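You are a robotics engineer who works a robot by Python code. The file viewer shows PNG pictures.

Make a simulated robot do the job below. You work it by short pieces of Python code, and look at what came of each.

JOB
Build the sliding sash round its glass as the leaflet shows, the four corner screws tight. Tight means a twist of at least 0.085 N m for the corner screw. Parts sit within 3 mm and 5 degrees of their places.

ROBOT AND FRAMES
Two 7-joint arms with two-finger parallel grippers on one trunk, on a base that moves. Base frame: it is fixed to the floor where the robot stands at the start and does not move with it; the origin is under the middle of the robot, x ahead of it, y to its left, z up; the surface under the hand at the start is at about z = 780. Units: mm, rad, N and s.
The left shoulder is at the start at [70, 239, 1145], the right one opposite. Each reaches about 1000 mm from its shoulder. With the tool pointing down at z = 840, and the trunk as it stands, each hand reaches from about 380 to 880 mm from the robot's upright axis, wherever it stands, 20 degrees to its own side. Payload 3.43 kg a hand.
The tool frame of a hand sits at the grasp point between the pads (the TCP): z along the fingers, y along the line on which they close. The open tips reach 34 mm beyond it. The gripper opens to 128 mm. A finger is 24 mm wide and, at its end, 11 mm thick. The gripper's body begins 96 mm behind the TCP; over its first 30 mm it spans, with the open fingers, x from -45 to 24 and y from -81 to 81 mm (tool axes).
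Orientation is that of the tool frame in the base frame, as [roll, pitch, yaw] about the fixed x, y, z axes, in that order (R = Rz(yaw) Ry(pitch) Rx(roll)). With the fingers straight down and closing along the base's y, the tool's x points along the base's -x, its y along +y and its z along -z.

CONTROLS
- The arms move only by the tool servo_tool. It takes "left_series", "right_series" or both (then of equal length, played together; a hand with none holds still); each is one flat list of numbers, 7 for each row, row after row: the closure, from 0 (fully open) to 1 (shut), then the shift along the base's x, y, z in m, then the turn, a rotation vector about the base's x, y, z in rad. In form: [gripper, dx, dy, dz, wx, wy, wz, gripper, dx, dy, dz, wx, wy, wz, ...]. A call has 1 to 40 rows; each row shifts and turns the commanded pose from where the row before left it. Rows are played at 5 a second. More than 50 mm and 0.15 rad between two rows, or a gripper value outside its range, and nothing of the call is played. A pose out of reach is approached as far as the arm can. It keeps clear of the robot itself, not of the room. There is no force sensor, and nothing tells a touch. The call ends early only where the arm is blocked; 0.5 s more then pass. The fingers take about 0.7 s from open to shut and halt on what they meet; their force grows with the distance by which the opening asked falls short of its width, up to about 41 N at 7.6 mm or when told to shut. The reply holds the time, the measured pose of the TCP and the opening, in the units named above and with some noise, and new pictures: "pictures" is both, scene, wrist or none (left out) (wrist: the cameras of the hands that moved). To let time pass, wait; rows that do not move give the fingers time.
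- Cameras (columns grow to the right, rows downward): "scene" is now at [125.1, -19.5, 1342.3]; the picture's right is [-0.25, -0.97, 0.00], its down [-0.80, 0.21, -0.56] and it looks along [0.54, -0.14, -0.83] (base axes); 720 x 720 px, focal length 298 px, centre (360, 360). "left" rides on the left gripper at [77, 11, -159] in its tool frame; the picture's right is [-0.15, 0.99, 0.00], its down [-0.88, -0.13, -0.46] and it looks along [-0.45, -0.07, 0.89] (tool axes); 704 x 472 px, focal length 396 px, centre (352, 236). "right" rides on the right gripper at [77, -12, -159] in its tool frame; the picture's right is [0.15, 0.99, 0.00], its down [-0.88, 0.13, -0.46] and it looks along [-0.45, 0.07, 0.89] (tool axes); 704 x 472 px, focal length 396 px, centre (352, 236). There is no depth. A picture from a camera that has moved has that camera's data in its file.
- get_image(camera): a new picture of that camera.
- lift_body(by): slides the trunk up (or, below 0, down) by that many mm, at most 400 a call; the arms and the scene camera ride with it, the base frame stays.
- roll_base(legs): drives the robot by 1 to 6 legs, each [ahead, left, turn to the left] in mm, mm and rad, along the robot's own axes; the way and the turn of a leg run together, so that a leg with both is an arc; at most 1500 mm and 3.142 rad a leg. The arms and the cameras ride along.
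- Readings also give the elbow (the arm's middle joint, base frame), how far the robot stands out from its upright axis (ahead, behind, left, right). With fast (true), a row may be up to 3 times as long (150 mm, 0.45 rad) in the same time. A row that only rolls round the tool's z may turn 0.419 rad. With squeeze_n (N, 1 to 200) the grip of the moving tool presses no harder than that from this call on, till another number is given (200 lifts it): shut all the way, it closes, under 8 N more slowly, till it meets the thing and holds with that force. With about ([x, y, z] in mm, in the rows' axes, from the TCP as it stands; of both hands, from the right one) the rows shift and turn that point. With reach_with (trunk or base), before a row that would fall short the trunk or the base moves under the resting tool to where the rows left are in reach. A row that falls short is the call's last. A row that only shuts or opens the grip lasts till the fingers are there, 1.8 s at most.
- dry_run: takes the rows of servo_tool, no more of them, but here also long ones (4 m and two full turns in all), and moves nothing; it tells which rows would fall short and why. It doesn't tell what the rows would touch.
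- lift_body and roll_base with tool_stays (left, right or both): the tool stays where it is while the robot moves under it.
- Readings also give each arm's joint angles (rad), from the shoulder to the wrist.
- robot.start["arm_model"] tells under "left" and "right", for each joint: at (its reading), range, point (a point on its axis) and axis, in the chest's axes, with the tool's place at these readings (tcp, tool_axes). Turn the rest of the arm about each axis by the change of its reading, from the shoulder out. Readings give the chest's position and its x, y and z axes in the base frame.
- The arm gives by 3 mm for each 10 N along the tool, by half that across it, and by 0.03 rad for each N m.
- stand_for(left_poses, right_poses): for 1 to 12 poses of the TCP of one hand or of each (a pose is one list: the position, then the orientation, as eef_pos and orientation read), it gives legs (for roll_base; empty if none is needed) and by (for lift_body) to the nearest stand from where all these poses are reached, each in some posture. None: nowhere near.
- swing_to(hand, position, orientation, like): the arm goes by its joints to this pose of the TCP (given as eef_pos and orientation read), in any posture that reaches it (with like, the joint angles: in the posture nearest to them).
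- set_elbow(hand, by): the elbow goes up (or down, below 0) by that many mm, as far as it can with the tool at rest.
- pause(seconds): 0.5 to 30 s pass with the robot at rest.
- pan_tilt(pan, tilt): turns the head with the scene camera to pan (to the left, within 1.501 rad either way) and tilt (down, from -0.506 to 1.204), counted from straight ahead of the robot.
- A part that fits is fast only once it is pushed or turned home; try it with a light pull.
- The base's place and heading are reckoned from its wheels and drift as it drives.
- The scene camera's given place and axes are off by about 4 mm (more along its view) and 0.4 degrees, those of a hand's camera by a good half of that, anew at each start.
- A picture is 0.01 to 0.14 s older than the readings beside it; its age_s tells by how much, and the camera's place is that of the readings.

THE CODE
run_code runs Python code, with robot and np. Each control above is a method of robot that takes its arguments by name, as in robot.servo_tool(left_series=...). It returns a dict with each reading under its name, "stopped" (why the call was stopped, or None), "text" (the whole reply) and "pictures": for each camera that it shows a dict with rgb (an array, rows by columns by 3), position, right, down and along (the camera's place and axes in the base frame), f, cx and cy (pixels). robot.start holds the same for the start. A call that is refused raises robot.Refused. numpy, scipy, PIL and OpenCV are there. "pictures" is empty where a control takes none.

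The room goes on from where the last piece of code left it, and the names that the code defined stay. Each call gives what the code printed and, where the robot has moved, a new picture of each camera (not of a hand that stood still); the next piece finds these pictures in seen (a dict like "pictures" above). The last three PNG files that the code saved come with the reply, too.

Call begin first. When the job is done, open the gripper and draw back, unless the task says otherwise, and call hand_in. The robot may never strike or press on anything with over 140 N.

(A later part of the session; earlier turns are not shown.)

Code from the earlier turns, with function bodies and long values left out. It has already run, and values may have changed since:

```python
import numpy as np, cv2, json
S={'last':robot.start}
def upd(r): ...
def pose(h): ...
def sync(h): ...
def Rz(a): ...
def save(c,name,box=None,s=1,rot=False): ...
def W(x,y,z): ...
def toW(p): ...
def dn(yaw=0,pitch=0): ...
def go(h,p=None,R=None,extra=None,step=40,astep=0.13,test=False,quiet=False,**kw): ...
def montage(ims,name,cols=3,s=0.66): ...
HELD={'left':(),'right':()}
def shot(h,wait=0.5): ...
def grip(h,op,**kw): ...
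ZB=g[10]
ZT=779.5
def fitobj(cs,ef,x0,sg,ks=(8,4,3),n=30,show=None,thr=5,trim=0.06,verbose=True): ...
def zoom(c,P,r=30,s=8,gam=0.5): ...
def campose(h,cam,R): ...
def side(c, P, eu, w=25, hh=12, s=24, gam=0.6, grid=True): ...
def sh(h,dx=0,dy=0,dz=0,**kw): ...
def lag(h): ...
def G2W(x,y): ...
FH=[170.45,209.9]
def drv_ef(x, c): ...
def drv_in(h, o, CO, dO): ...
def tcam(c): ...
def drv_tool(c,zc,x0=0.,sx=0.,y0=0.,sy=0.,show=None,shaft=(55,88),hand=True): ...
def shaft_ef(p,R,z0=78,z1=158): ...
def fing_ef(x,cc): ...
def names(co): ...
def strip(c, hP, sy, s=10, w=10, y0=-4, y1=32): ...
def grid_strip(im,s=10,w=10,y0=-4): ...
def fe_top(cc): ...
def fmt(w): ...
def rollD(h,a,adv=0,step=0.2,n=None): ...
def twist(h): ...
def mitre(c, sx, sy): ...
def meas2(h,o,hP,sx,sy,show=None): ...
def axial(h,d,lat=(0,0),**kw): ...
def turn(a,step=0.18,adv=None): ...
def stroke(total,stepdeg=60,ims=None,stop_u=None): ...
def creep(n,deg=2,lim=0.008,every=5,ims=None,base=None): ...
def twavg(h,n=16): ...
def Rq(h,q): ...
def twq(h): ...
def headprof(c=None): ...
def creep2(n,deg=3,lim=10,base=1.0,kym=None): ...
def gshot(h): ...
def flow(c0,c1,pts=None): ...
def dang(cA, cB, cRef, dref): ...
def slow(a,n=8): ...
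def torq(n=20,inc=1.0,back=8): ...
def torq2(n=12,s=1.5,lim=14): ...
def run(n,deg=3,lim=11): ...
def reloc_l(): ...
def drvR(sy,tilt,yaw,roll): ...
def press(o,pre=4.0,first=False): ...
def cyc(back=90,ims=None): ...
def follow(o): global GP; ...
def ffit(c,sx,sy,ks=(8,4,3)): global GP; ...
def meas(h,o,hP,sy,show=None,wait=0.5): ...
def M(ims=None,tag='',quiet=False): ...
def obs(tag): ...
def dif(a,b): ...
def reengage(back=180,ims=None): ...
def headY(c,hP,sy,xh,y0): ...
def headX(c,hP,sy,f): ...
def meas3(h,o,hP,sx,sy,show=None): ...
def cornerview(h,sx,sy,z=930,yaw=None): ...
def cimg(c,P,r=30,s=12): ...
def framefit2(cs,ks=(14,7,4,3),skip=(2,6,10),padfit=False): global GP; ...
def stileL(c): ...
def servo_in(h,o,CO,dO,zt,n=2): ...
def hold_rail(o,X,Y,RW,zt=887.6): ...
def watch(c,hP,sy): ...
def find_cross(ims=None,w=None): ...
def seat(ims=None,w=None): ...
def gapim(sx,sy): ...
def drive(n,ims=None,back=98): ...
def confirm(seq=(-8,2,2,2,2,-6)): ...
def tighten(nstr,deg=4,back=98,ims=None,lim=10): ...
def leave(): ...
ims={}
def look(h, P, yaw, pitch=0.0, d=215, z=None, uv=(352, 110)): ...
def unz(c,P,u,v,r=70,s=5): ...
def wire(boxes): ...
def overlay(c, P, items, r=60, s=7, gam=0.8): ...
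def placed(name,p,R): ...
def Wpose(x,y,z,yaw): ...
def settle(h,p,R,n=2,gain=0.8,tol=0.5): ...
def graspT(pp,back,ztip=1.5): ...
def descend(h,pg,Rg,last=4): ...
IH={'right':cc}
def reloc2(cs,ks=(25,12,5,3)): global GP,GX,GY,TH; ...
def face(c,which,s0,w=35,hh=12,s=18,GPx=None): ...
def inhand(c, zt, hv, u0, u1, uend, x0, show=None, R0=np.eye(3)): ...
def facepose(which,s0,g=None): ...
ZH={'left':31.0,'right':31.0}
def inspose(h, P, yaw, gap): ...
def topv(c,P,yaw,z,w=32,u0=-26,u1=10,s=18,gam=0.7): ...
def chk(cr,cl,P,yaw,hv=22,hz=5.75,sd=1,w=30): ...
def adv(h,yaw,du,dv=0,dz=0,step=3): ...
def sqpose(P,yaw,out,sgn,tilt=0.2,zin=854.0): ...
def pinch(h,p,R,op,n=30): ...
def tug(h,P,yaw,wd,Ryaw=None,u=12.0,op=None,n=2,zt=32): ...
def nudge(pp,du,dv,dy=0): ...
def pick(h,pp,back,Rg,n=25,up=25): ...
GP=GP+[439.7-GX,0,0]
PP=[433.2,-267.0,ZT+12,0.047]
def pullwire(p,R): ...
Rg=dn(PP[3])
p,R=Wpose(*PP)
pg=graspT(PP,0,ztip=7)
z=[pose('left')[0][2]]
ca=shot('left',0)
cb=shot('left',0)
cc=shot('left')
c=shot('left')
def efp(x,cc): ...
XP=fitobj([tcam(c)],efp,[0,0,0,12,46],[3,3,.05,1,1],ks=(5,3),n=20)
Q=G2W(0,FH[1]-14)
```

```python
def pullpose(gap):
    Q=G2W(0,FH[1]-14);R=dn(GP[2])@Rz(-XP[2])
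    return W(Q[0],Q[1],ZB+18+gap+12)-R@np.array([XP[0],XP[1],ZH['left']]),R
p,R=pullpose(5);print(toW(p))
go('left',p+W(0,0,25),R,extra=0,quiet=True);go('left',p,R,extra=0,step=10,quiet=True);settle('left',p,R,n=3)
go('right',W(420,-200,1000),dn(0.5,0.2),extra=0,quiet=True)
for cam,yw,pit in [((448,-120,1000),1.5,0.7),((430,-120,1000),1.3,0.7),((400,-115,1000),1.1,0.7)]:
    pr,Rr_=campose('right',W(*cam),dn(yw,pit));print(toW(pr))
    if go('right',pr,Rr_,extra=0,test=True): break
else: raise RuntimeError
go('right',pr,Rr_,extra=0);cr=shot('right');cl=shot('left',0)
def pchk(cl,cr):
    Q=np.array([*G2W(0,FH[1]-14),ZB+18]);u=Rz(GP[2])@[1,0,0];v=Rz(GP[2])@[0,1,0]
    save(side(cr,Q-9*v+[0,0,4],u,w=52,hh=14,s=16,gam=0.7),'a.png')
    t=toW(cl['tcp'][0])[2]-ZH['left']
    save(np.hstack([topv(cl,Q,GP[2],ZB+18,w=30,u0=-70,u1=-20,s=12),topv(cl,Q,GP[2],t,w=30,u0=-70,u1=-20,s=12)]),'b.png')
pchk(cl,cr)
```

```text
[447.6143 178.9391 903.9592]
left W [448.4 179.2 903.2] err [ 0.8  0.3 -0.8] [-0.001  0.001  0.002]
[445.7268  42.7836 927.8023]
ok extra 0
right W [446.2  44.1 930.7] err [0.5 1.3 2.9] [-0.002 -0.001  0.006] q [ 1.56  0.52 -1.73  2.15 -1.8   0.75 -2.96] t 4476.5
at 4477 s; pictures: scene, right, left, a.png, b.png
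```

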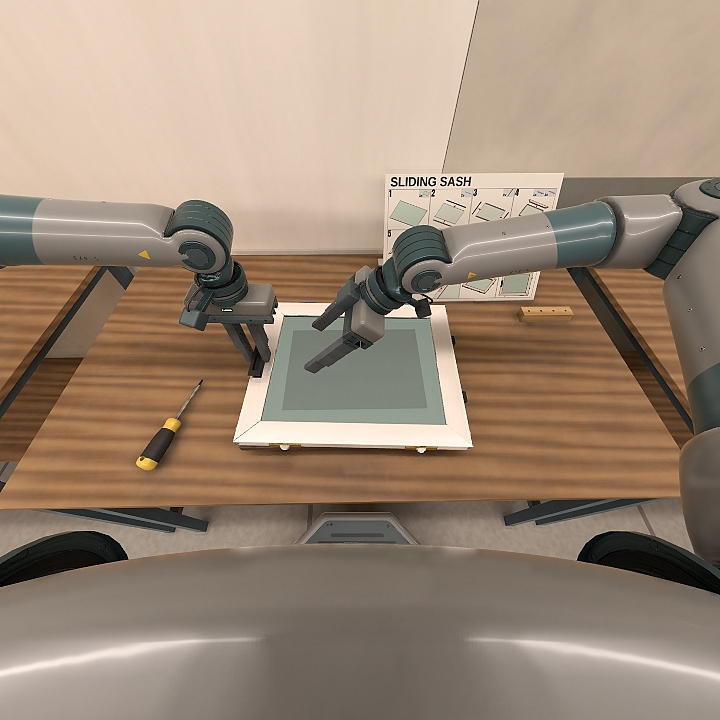

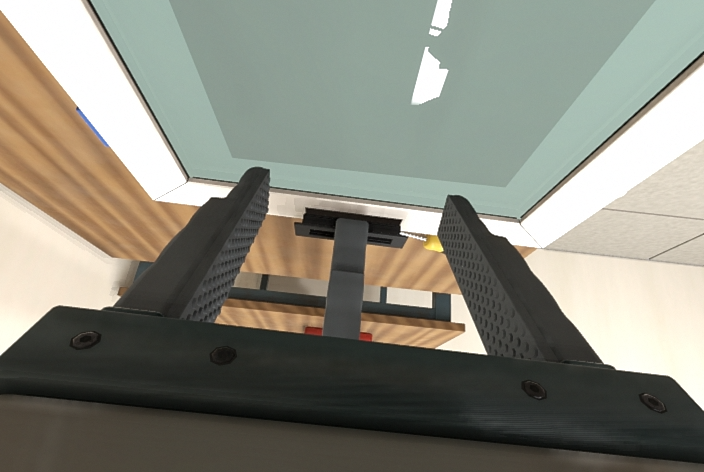

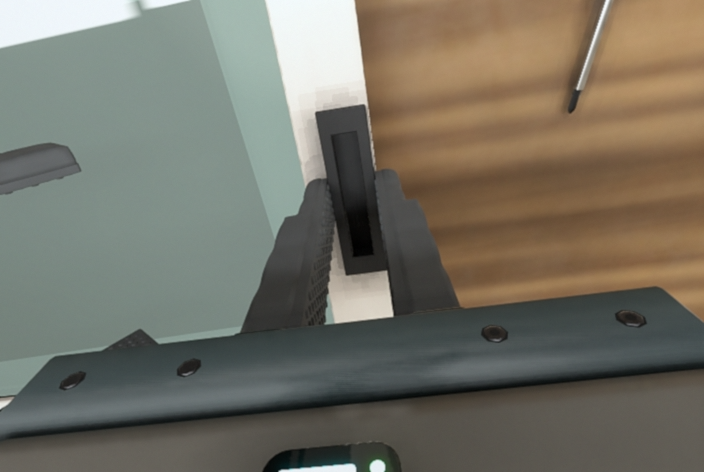

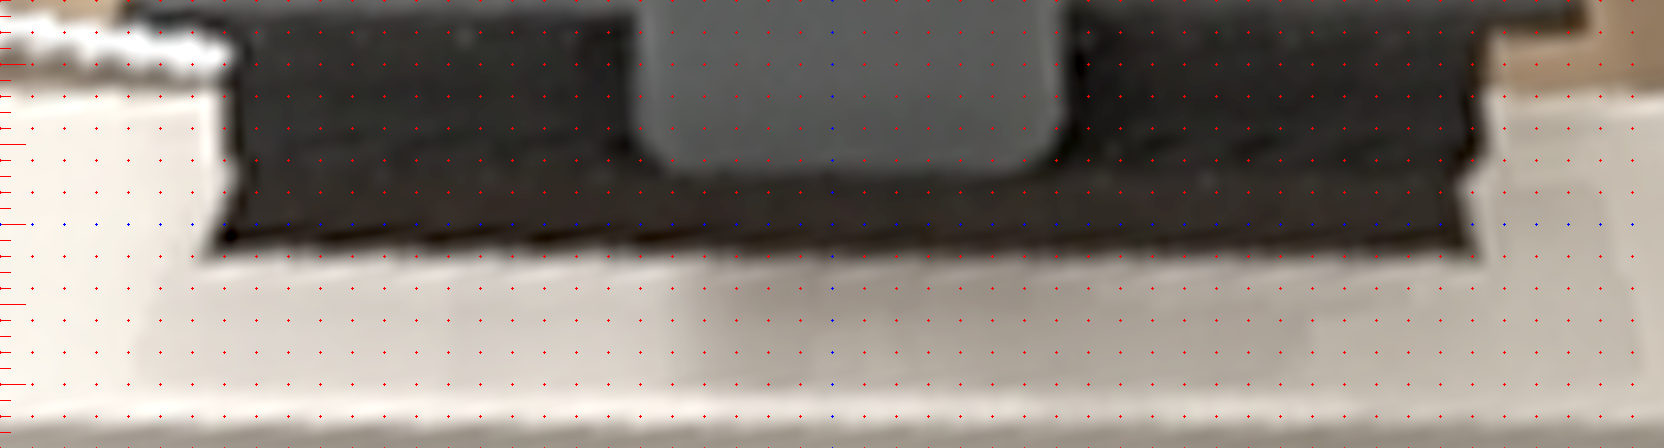

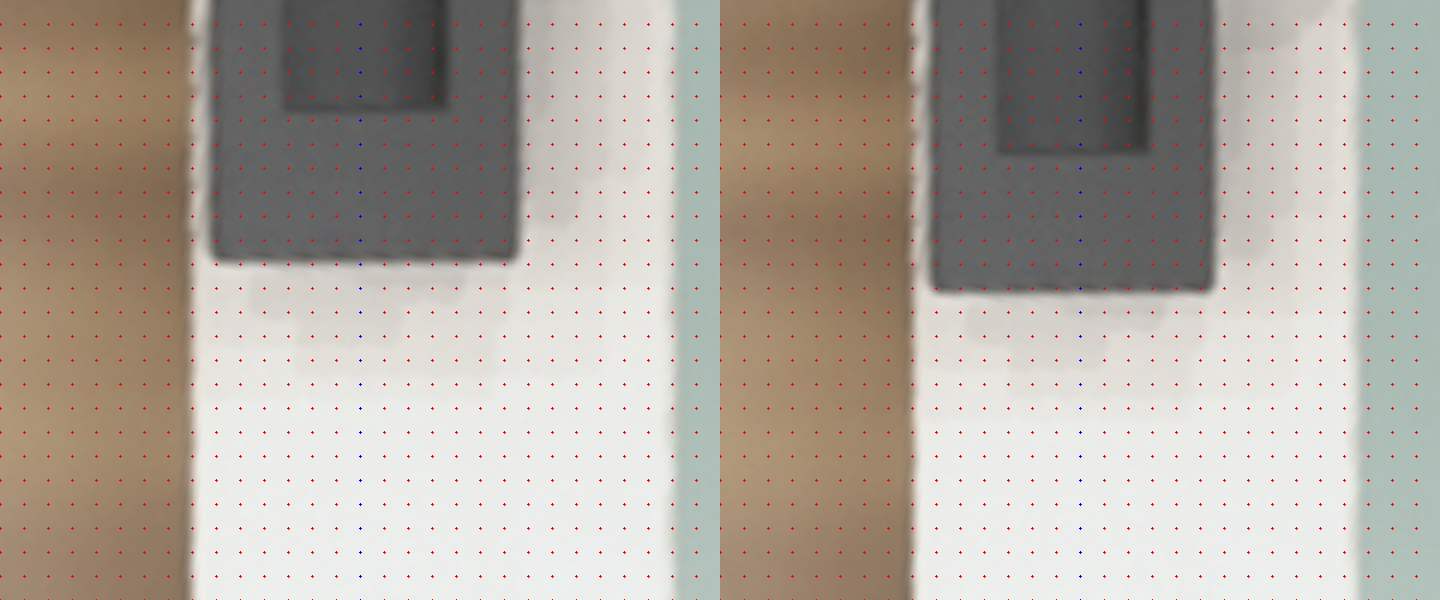

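```python
adv('left',GP[2],-0.8,-0.75,-3);cr=shot('right');cl=shot('left',0);pchk(cl,cr);print(toW(pose('left')[0]),lag('left'))
```

```text
[446.1406 177.8183 900.6   ] [-2.  -0.2 -1. ]
at 4479 s; pictures: scene, a.png, b.png
```

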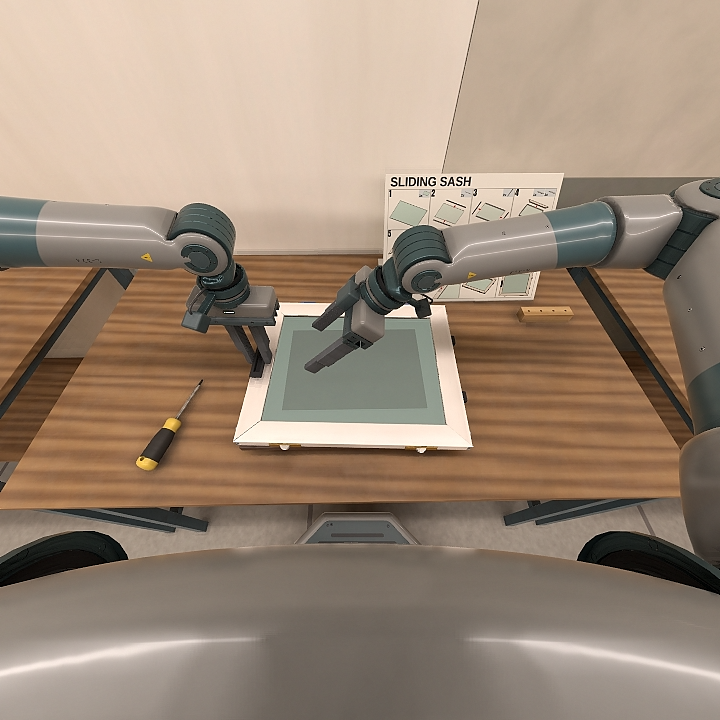

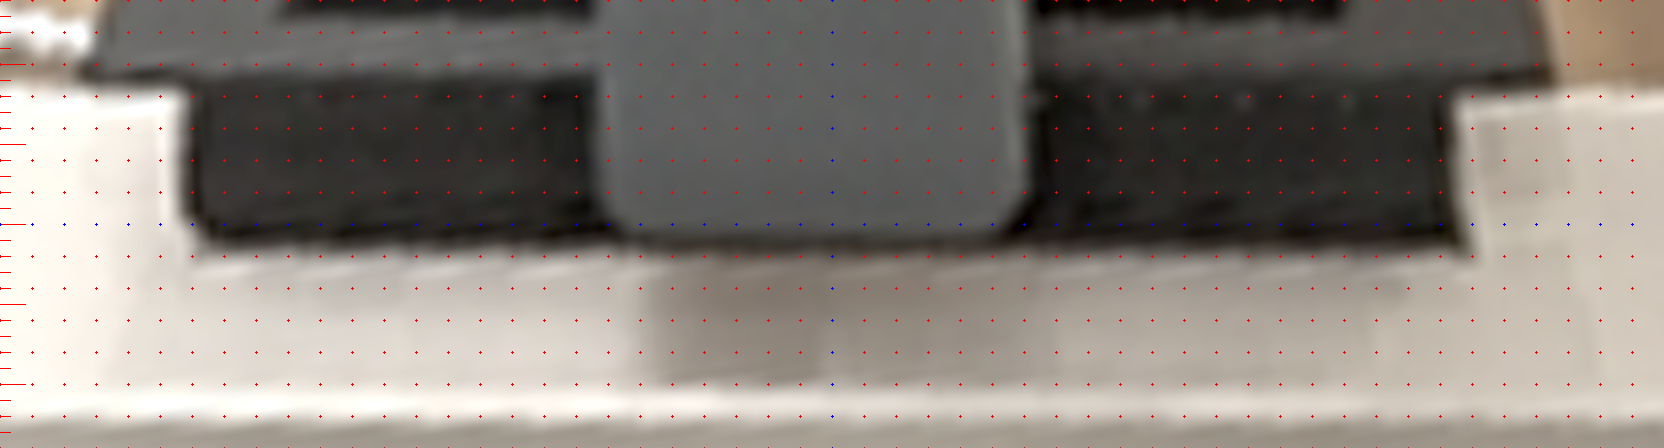

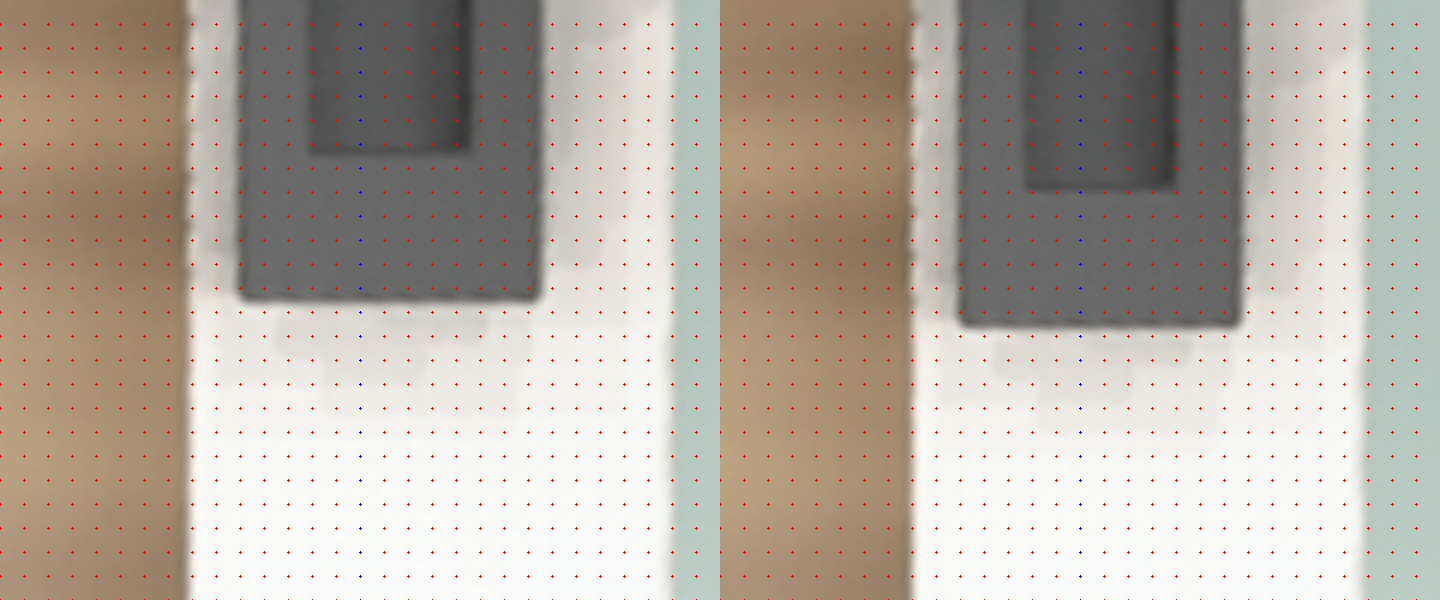

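```python
adv('left',GP[2],1.0,1.5,0.3);cr=shot('right');cl=shot('left',0);pchk(cl,cr);print(toW(pose('left')[0]),lag('left'))
```

```text
[447.6014 179.0697 899.2   ] [-1.6 -0.4 -2.7]
at 4480 s; pictures: scene, a.png, b.png
```

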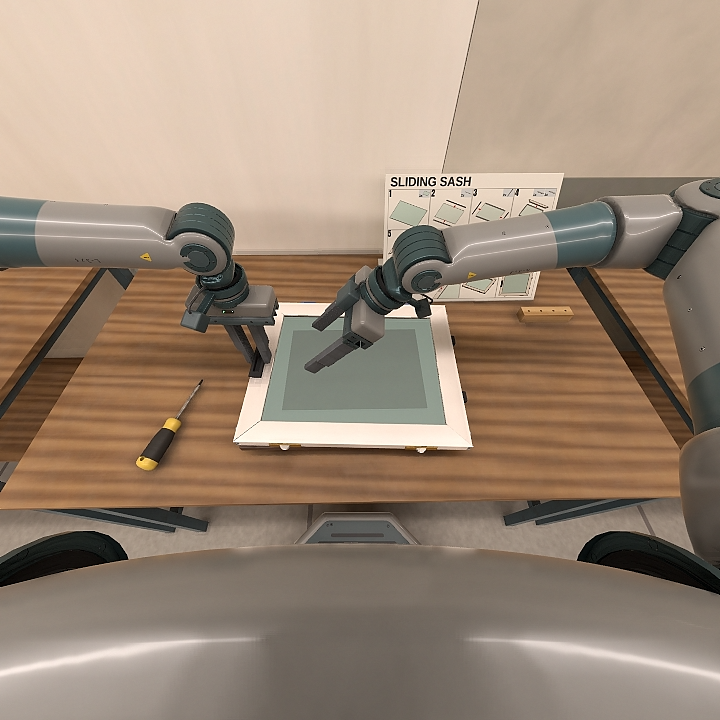

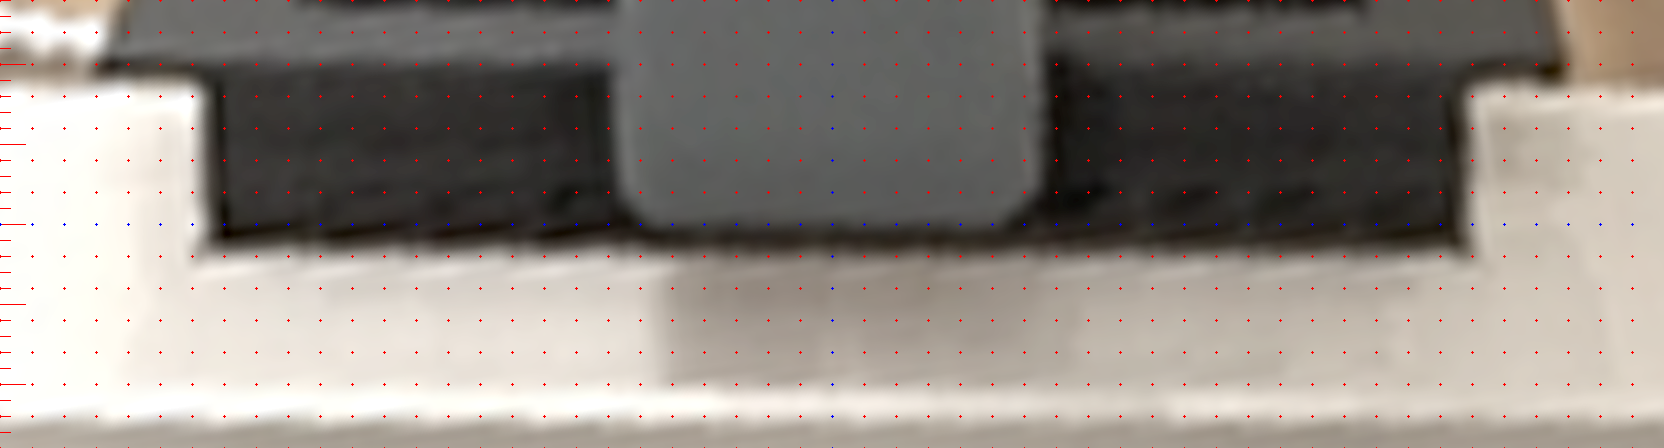

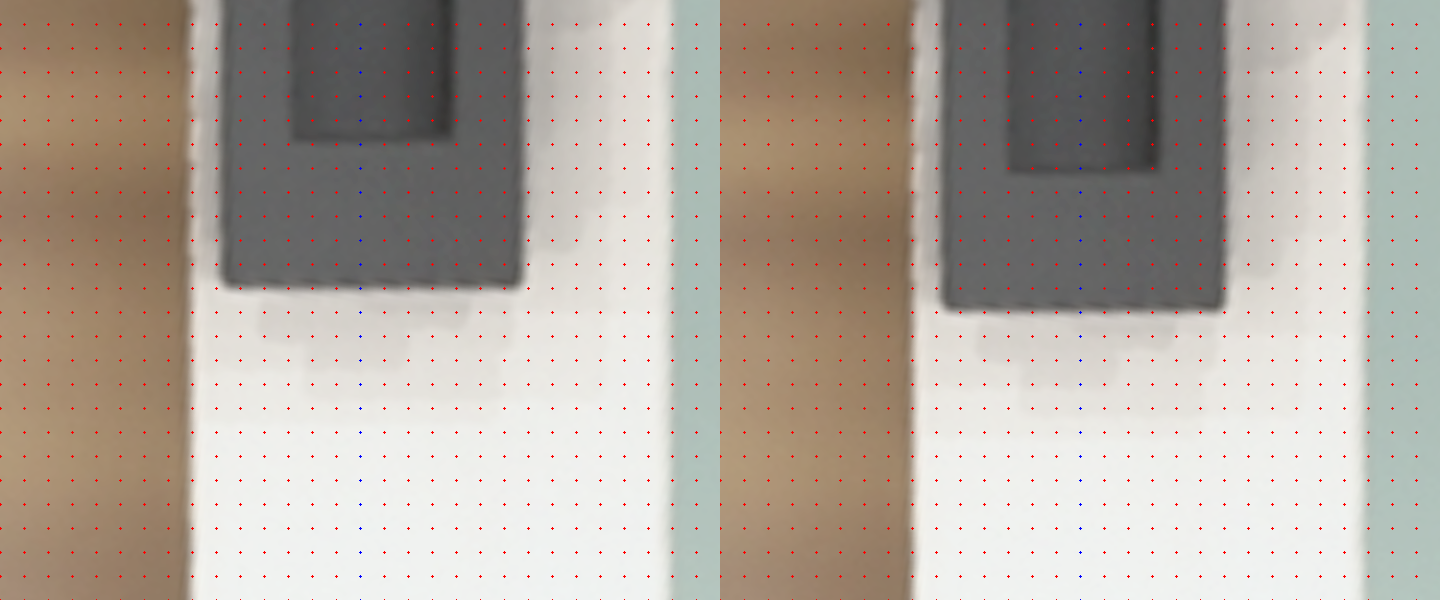

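```python
adv('left',GP[2],0,0.2,-6.5,step=1.2);cr=shot('right');cl=shot('left',0);pchk(cl,cr);print(toW(pose('left')[0]),lag('left'))
```

```text
[446.9379 179.7403 892.6   ] [-2.2  0.  -2.8]
at 4482 s; pictures: scene, left, a.png, b.png
```

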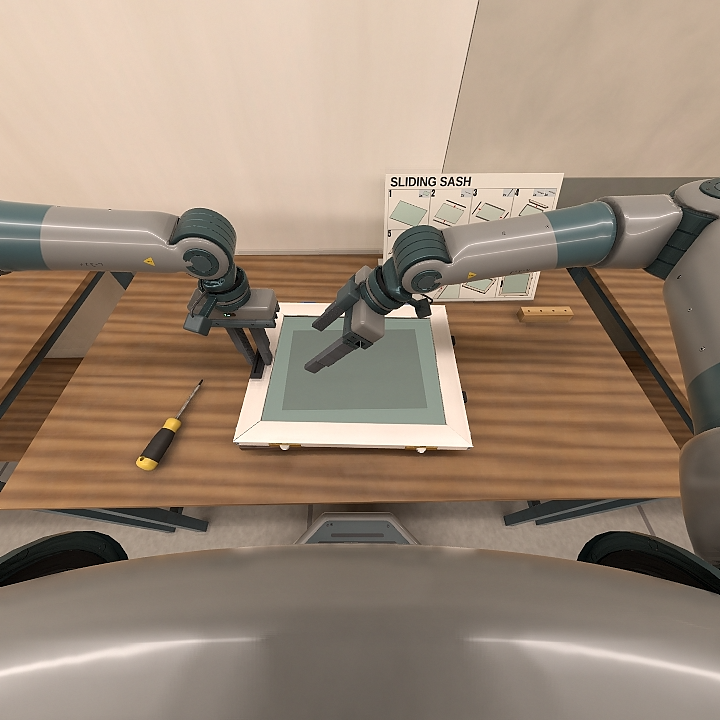

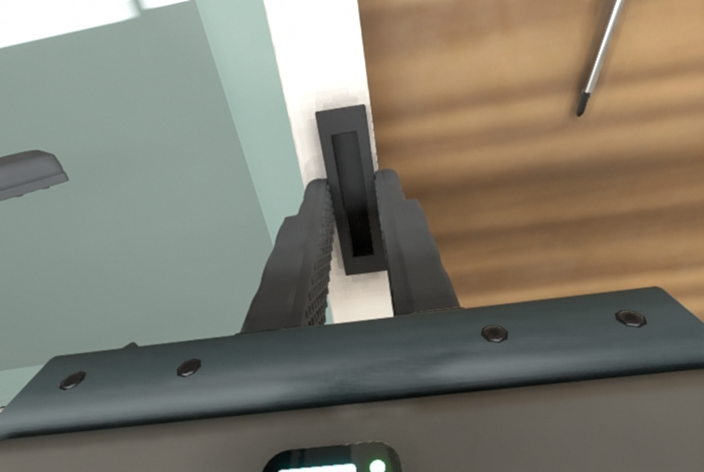

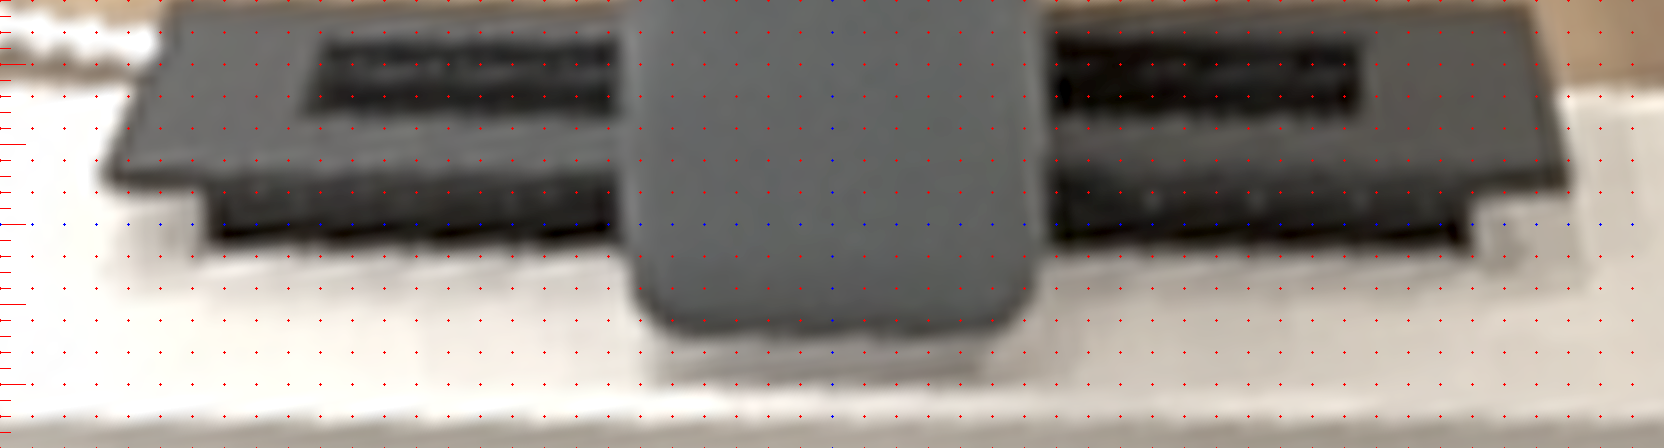

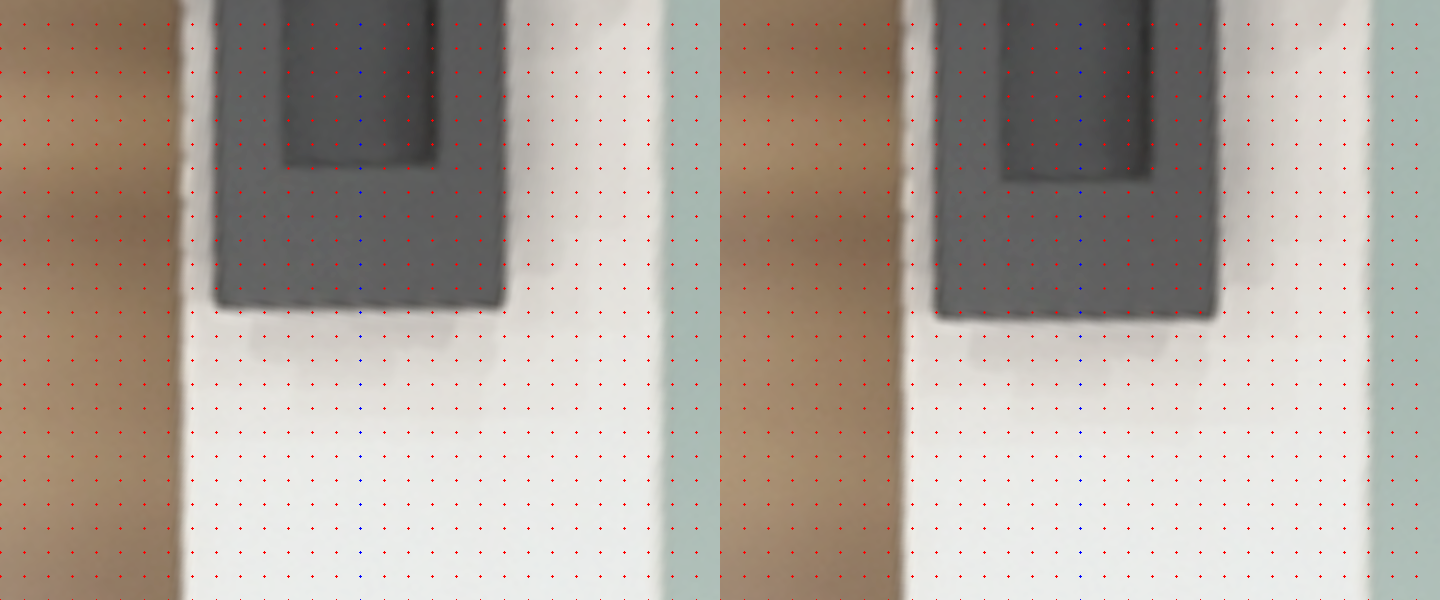

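```python
grip('left',32,squeeze_n=200);HELD['left']=()
sh('left',0,0,14,step=7,quiet=True);grip('left',3);r0=shot('right')
pm=toW(pose('left')[0]);print(pm,lag('left'))
sh('left',0,0,894.2-pm[2],step=2,quiet=True);r1=shot('right');print(toW(pose('left')[0]),lag('left'))
sh('left',0,0,-3.5,step=1,quiet=True);print(toW(pose('left')[0]),lag('left'))
sh('left',0,0,-3.5,step=1,quiet=True);r2=shot('right');print(toW(pose('left')[0]),lag('left'))
sh('left',0,0,25,step=6,quiet=True);r3=shot('right');sync('left')
Q=np.array([*G2W(0,FH[1]-14),ZB+18]);u=Rz(GP[2])@[1,0,0];v=Rz(GP[2])@[0,1,0]
save(np.vstack([side(c,Q-12*v+[0,0,5],u,w=52,hh=9,s=14,gam=0.7) for c in (r0,r1,r2,r3)]),'a.png')
```

```text
[446.7039 178.0476 907.4   ] [-2.5 -1.6 -2. ]
[446.8429 178.7964 895.5   ] [-2.3 -0.9 -0.7]
[446.5819 179.0452 895.4   ] [-2.6 -0.6  2.7]
[446.5819 179.0452 895.1   ] [-2.6 -0.6  5.9]
at 4491 s; pictures: scene, left, a.png
```

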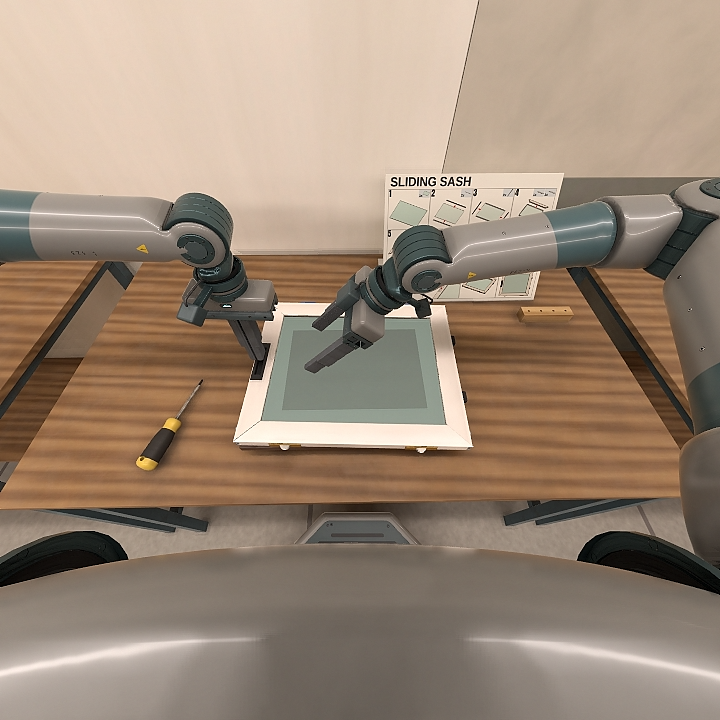

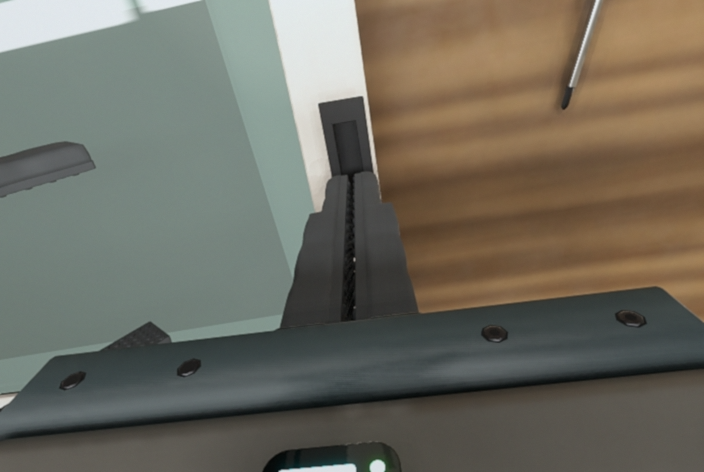

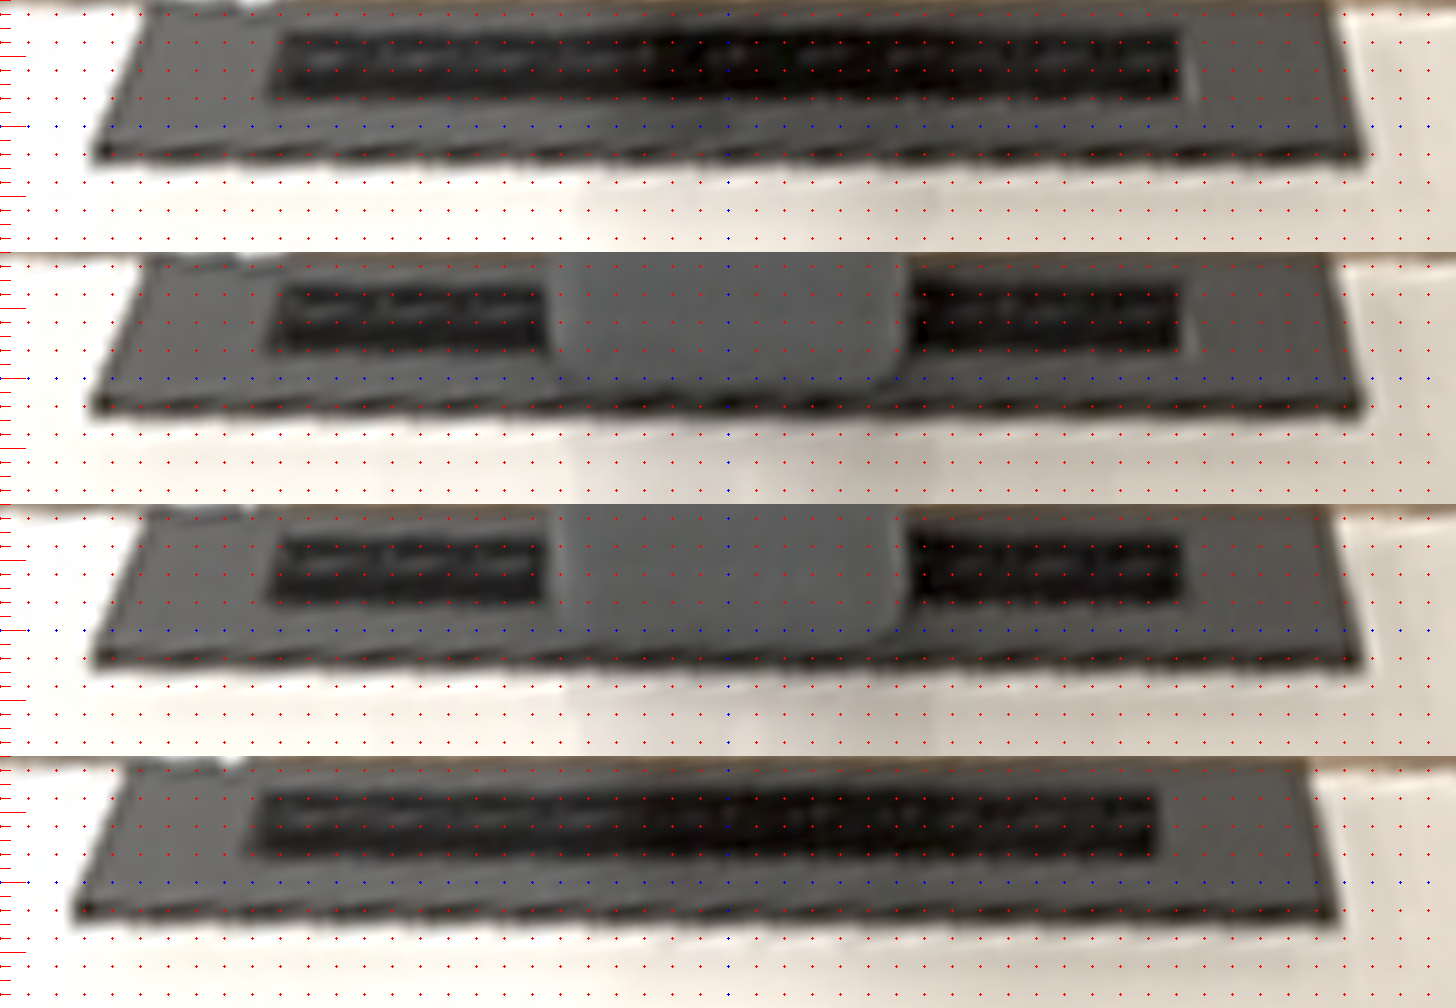

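```python
grip('left',33)
c=shot('left');framefit2([c,shot('right',0)],ks=(6,4,3),skip=())
Q=G2W(0,FH[1]-14);p=W(Q[0],Q[1],ZB+18+34.7+0.2);R=dn(GP[2])
settle('left',p+W(0,0,8),R,n=2);pm=pose('left')[0];sh('left',0,0,p[2]-pm[2]-0.5,step=2,quiet=True);r0=shot('right');print(toW(pose('left')[0]),lag('left'))
grip('left',0,squeeze_n=2);upd(robot.pause(seconds=1.5));print(S['last']['left_opening']);r1=shot('right',0)
sh('left',0,0,3,step=1,quiet=True);r2=shot('right',0);print(S['last']['left_opening'],toW(pose('left')[0]),lag('left'))
sh('left',0,0,3,step=1,quiet=True);r3=shot('right',0);print(S['last']['left_opening'],toW(pose('left')[0]),lag('left'))
Q=np.array([*G2W(0,FH[1]-14),ZB+18]);u=Rz(GP[2])@[1,0,0];v=Rz(GP[2])@[0,1,0]
save(np.vstack([side(c,Q-12*v+[0,0,5],u,w=52,hh=9,s=14,gam=0.7) for c in (r0,r1,r2,r3)]),'a.png')
```

```text
fit [439.8901 -16.0276  -0.0332] +- [0.257 0.11  0.002] res 0.33 [(0, 2, 7), (0, 10, 14), (1, 1, 12), (1, 2, 15), (1, 3, 11)]
rel jig [ 0.3972 -2.6039 -0.0332]
left W [445.  180.6 903.4] err [-1.4  0.9  3. ] [-0.003  0.001 -0.002]
[445.4843 179.8231 892.4   ] [-0.4 -0.4  0.9]
23.5
23.6 [445.9598 180.4427 891.8   ] [ 0.1  0.3 -2.7]
3.5 [445.355  179.4865 897.3   ] [-0.5 -0.7 -0.2]
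at 4502 s; pictures: scene, left, a.png
```

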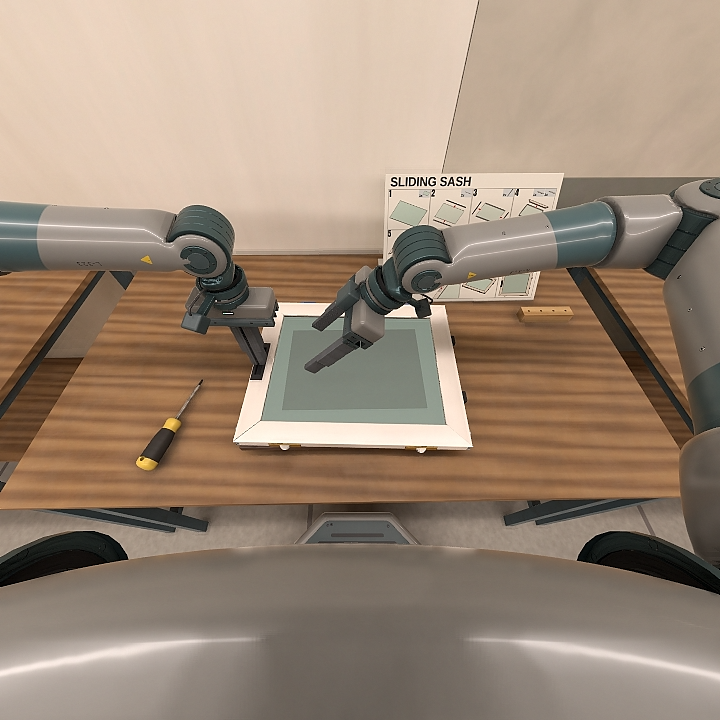

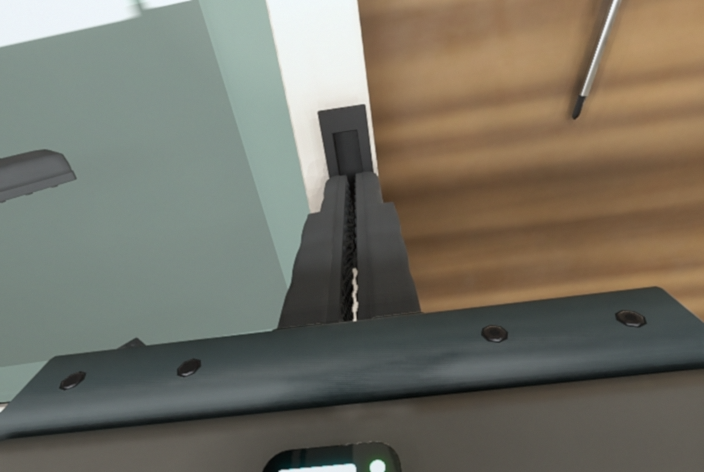

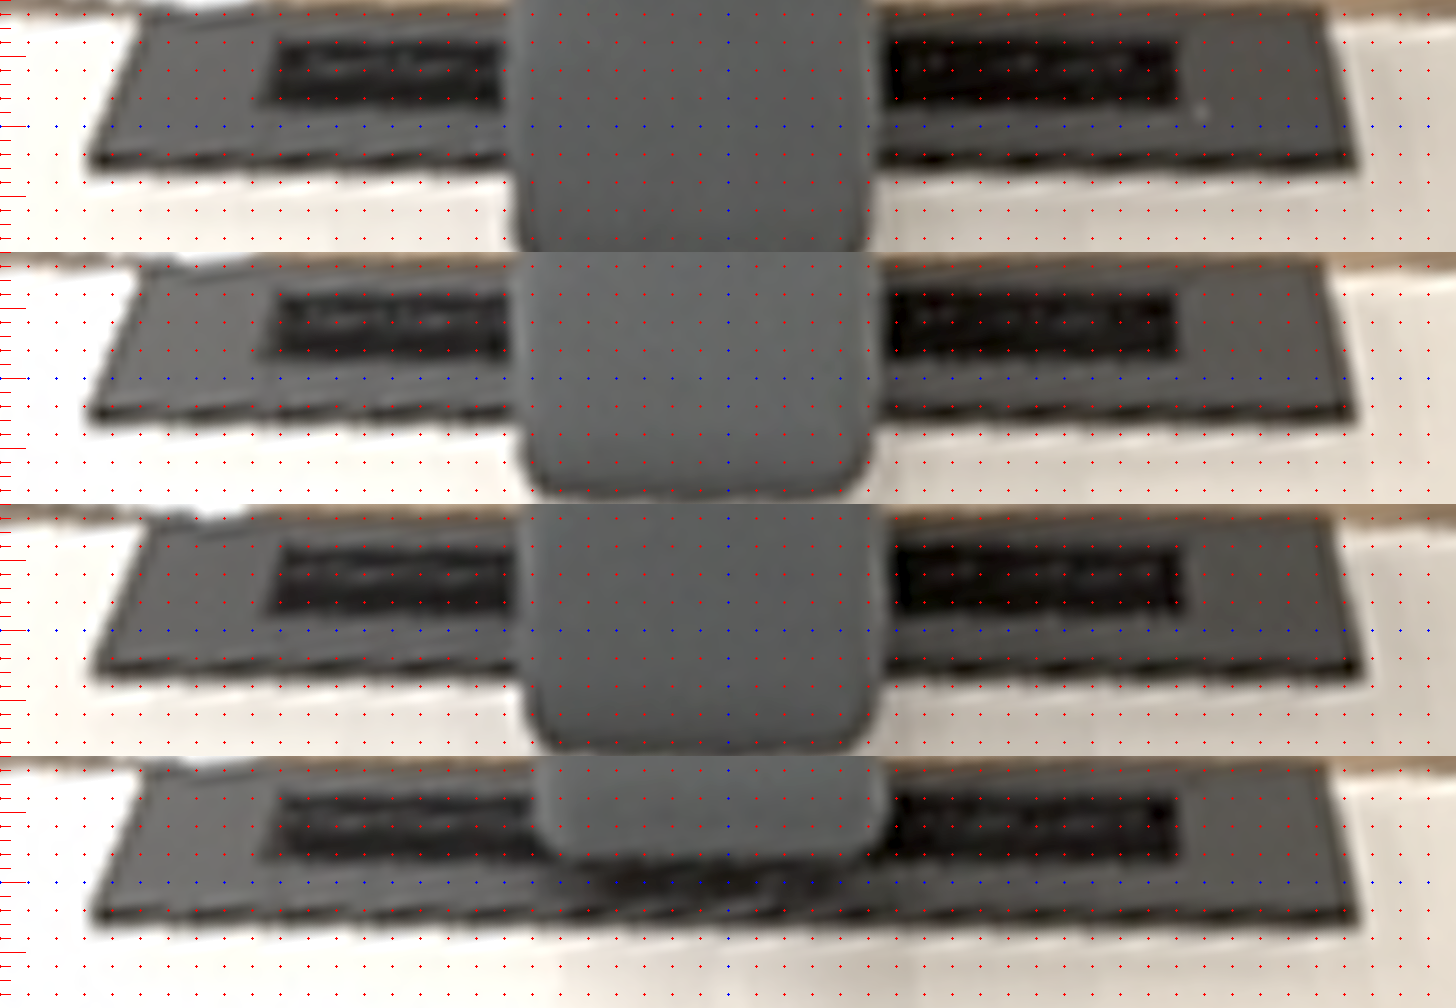

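```python
grip('left',90,squeeze_n=200);sh('left',0,0,70,quiet=True)
go('right',W(420,-200,1000),dn(0.5,0.2),extra=0,quiet=True);go('right',W(330,-570,1010),dn(-1.2),extra=0,quiet=True)
CV={}
for nm,(sx,sy),yw in [('NL',(-1,1),0.0),('FL',(1,1),0.0),('FR',(1,-1),0.0),('NR',(-1,-1),0.0)]:
    C=G2W(sx*(FH[0]-15),sy*(FH[1]-2))
    p,R=campose('left',W(C[0]-12,C[1],1085),dn(yw,0))
    if nm=='NL': p,R=campose('left',W(C[0]+15,C[1],1085),dn(0,0))
    if not go('left',p,R,extra=0,test=True):
        p,R=campose('left',W(C[0]+15,C[1],1095),dn(0,-0.25))
    go('left',p,R,extra=0,quiet=True);CV[nm]=shot('left')
framefit2(list(CV.values()),ks=(6,4,3),skip=())
ims=[]
for nm,(sx,sy) in [('FL',(1,1)),('FR',(1,-1)),('NL',(-1,1)),('NR',(-1,-1))]:
    C=G2W(sx*(FH[0]-22),sy*(FH[1]-18));ims.append(cimg(CV[nm],C,r=34,s=10))
montage(ims,'a.png',cols=2,s=1)
```

```text
ok extra 0
ok extra 0
extra 0 left hand would fall short: row 11 (row 11: joint 2 at its end (1 is at the shoulder); short by 10.0 mm and 0.0 rad; no clear posture reaches the last pose from here; it does with the base 100.0 mm ahead and 0.0 to the left; it does with the tool turned by [-0.227, -0.14, 0.0] rad about the base axes; with reach_with the robot looks for a place from which the rows are in reach)
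extra 0 left hand would fall short: row 10, 11 (row 10: joint 2 at its end (1 is at the shoulder); short by 15.0 mm and 0.017 rad; no clear posture reaches the last pose from here; it does with the base 71.0 mm ahead and -71.0 to the left; it does with the tool turned by [-0.105, -0.506, 0.0] rad about the base axes; with reach_with the robot looks for a place from which the rows are in reach)
Traceback (most recent call last):
  File "code389", line 10, in <module>
    go('left',p,R,extra=0,quiet=True);CV[nm]=shot('left')
    ~~^^^^^^^^^^^^^^^^^^^^^^^^^^^^^^^
  File "code15", line 34, in go
    raise RuntimeError('not in reach')
RuntimeError: not in reach
at 4515 s; pictures: scene, right, left
```

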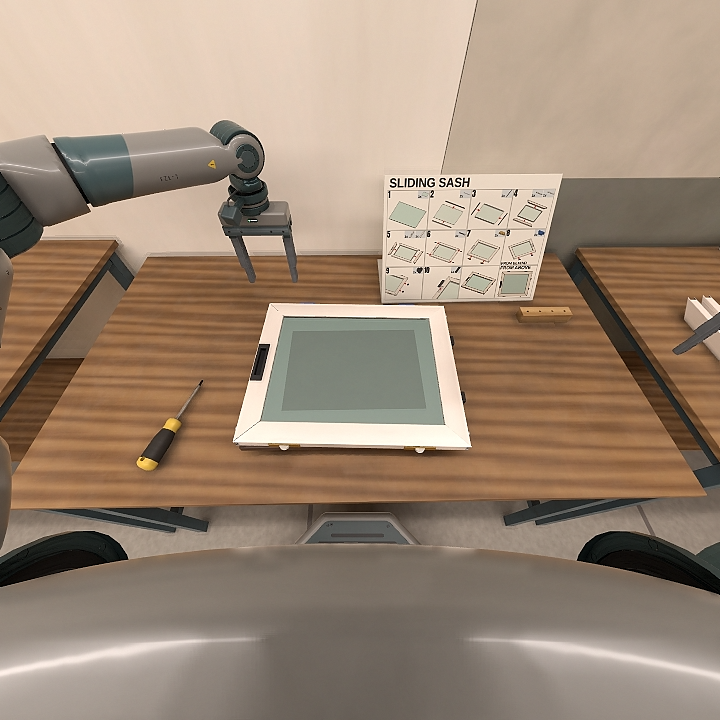

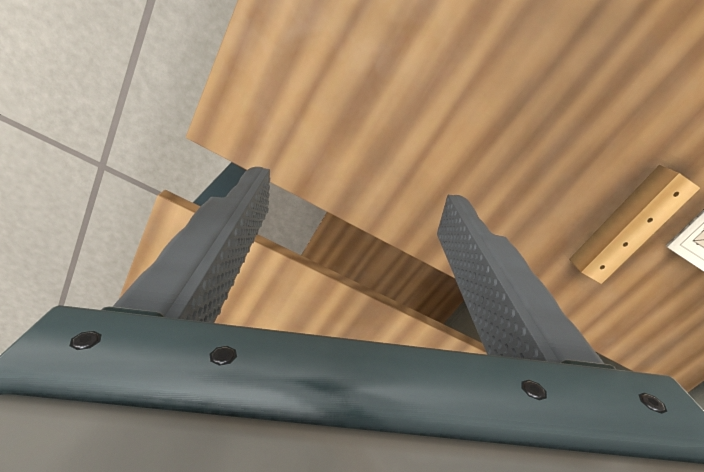

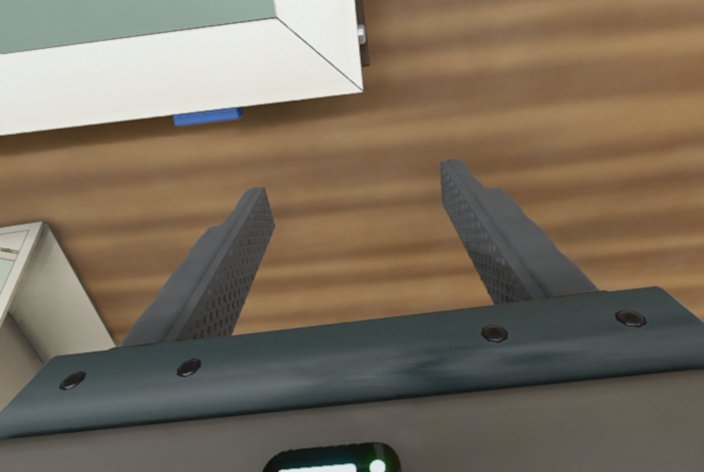

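```python
C=G2W(FH[0]-15,-(FH[1]-2));p,R=campose('left',W(C[0]+15,C[1],1090),dn(np.pi,-0.1));go('left',p,R,quiet=True);CV['FR']=shot('left')
C=G2W(-(FH[0]-15),-(FH[1]-2));p,R=campose('left',W(C[0]+30,C[1],1090),dn(np.pi,-0.25));go('left',p,R,extra=0,quiet=True);CV['NR']=shot('left')
C=G2W(-(FH[0]-15),(FH[1]-2));p,R=campose('left',W(C[0]+90,C[1],1090),dn(np.pi,0.0))
p,R=campose('left',W(C[0]-30,C[1],1090),dn(0,-0.3));go('left',W(400,50,960),dn(np.pi/2),extra=0,quiet=True);go('left',p,R,extra=0,quiet=True);CV['NL']=shot('left')
framefit2(list(CV.values()),ks=(6,4,3),skip=())
ims=[]
for nm,(sx,sy) in [('FL',(1,1)),('FR',(1,-1)),('NL',(-1,1)),('NR',(-1,-1))]:
    C=G2W(sx*(FH[0]-22),sy*(FH[1]-18));ims.append(cimg(CV[nm],C,r=34,s=10))
montage(ims,'a.png',cols=2,s=1)
```

```text
fit [440.2321 -14.7241  -0.0372] +- [0.057 0.064 0.   ] res 0.62 [(0, 2, 5), (0, 3, 15), (0, 7, 13), (0, 10, 2), (0, 11, 10), (1, 1, 15), (1, 2, 3), (1, 9, 13), (2, 0, 12), (2, 1, 15), (2, 8, 12), (2, 9, 17), (3, 0, 10), (3, 3, 12), (3, 8, 9)]
rel jig [ 0.7391 -1.3004 -0.0372]
at 4530 s; pictures: scene, left, a.png
```

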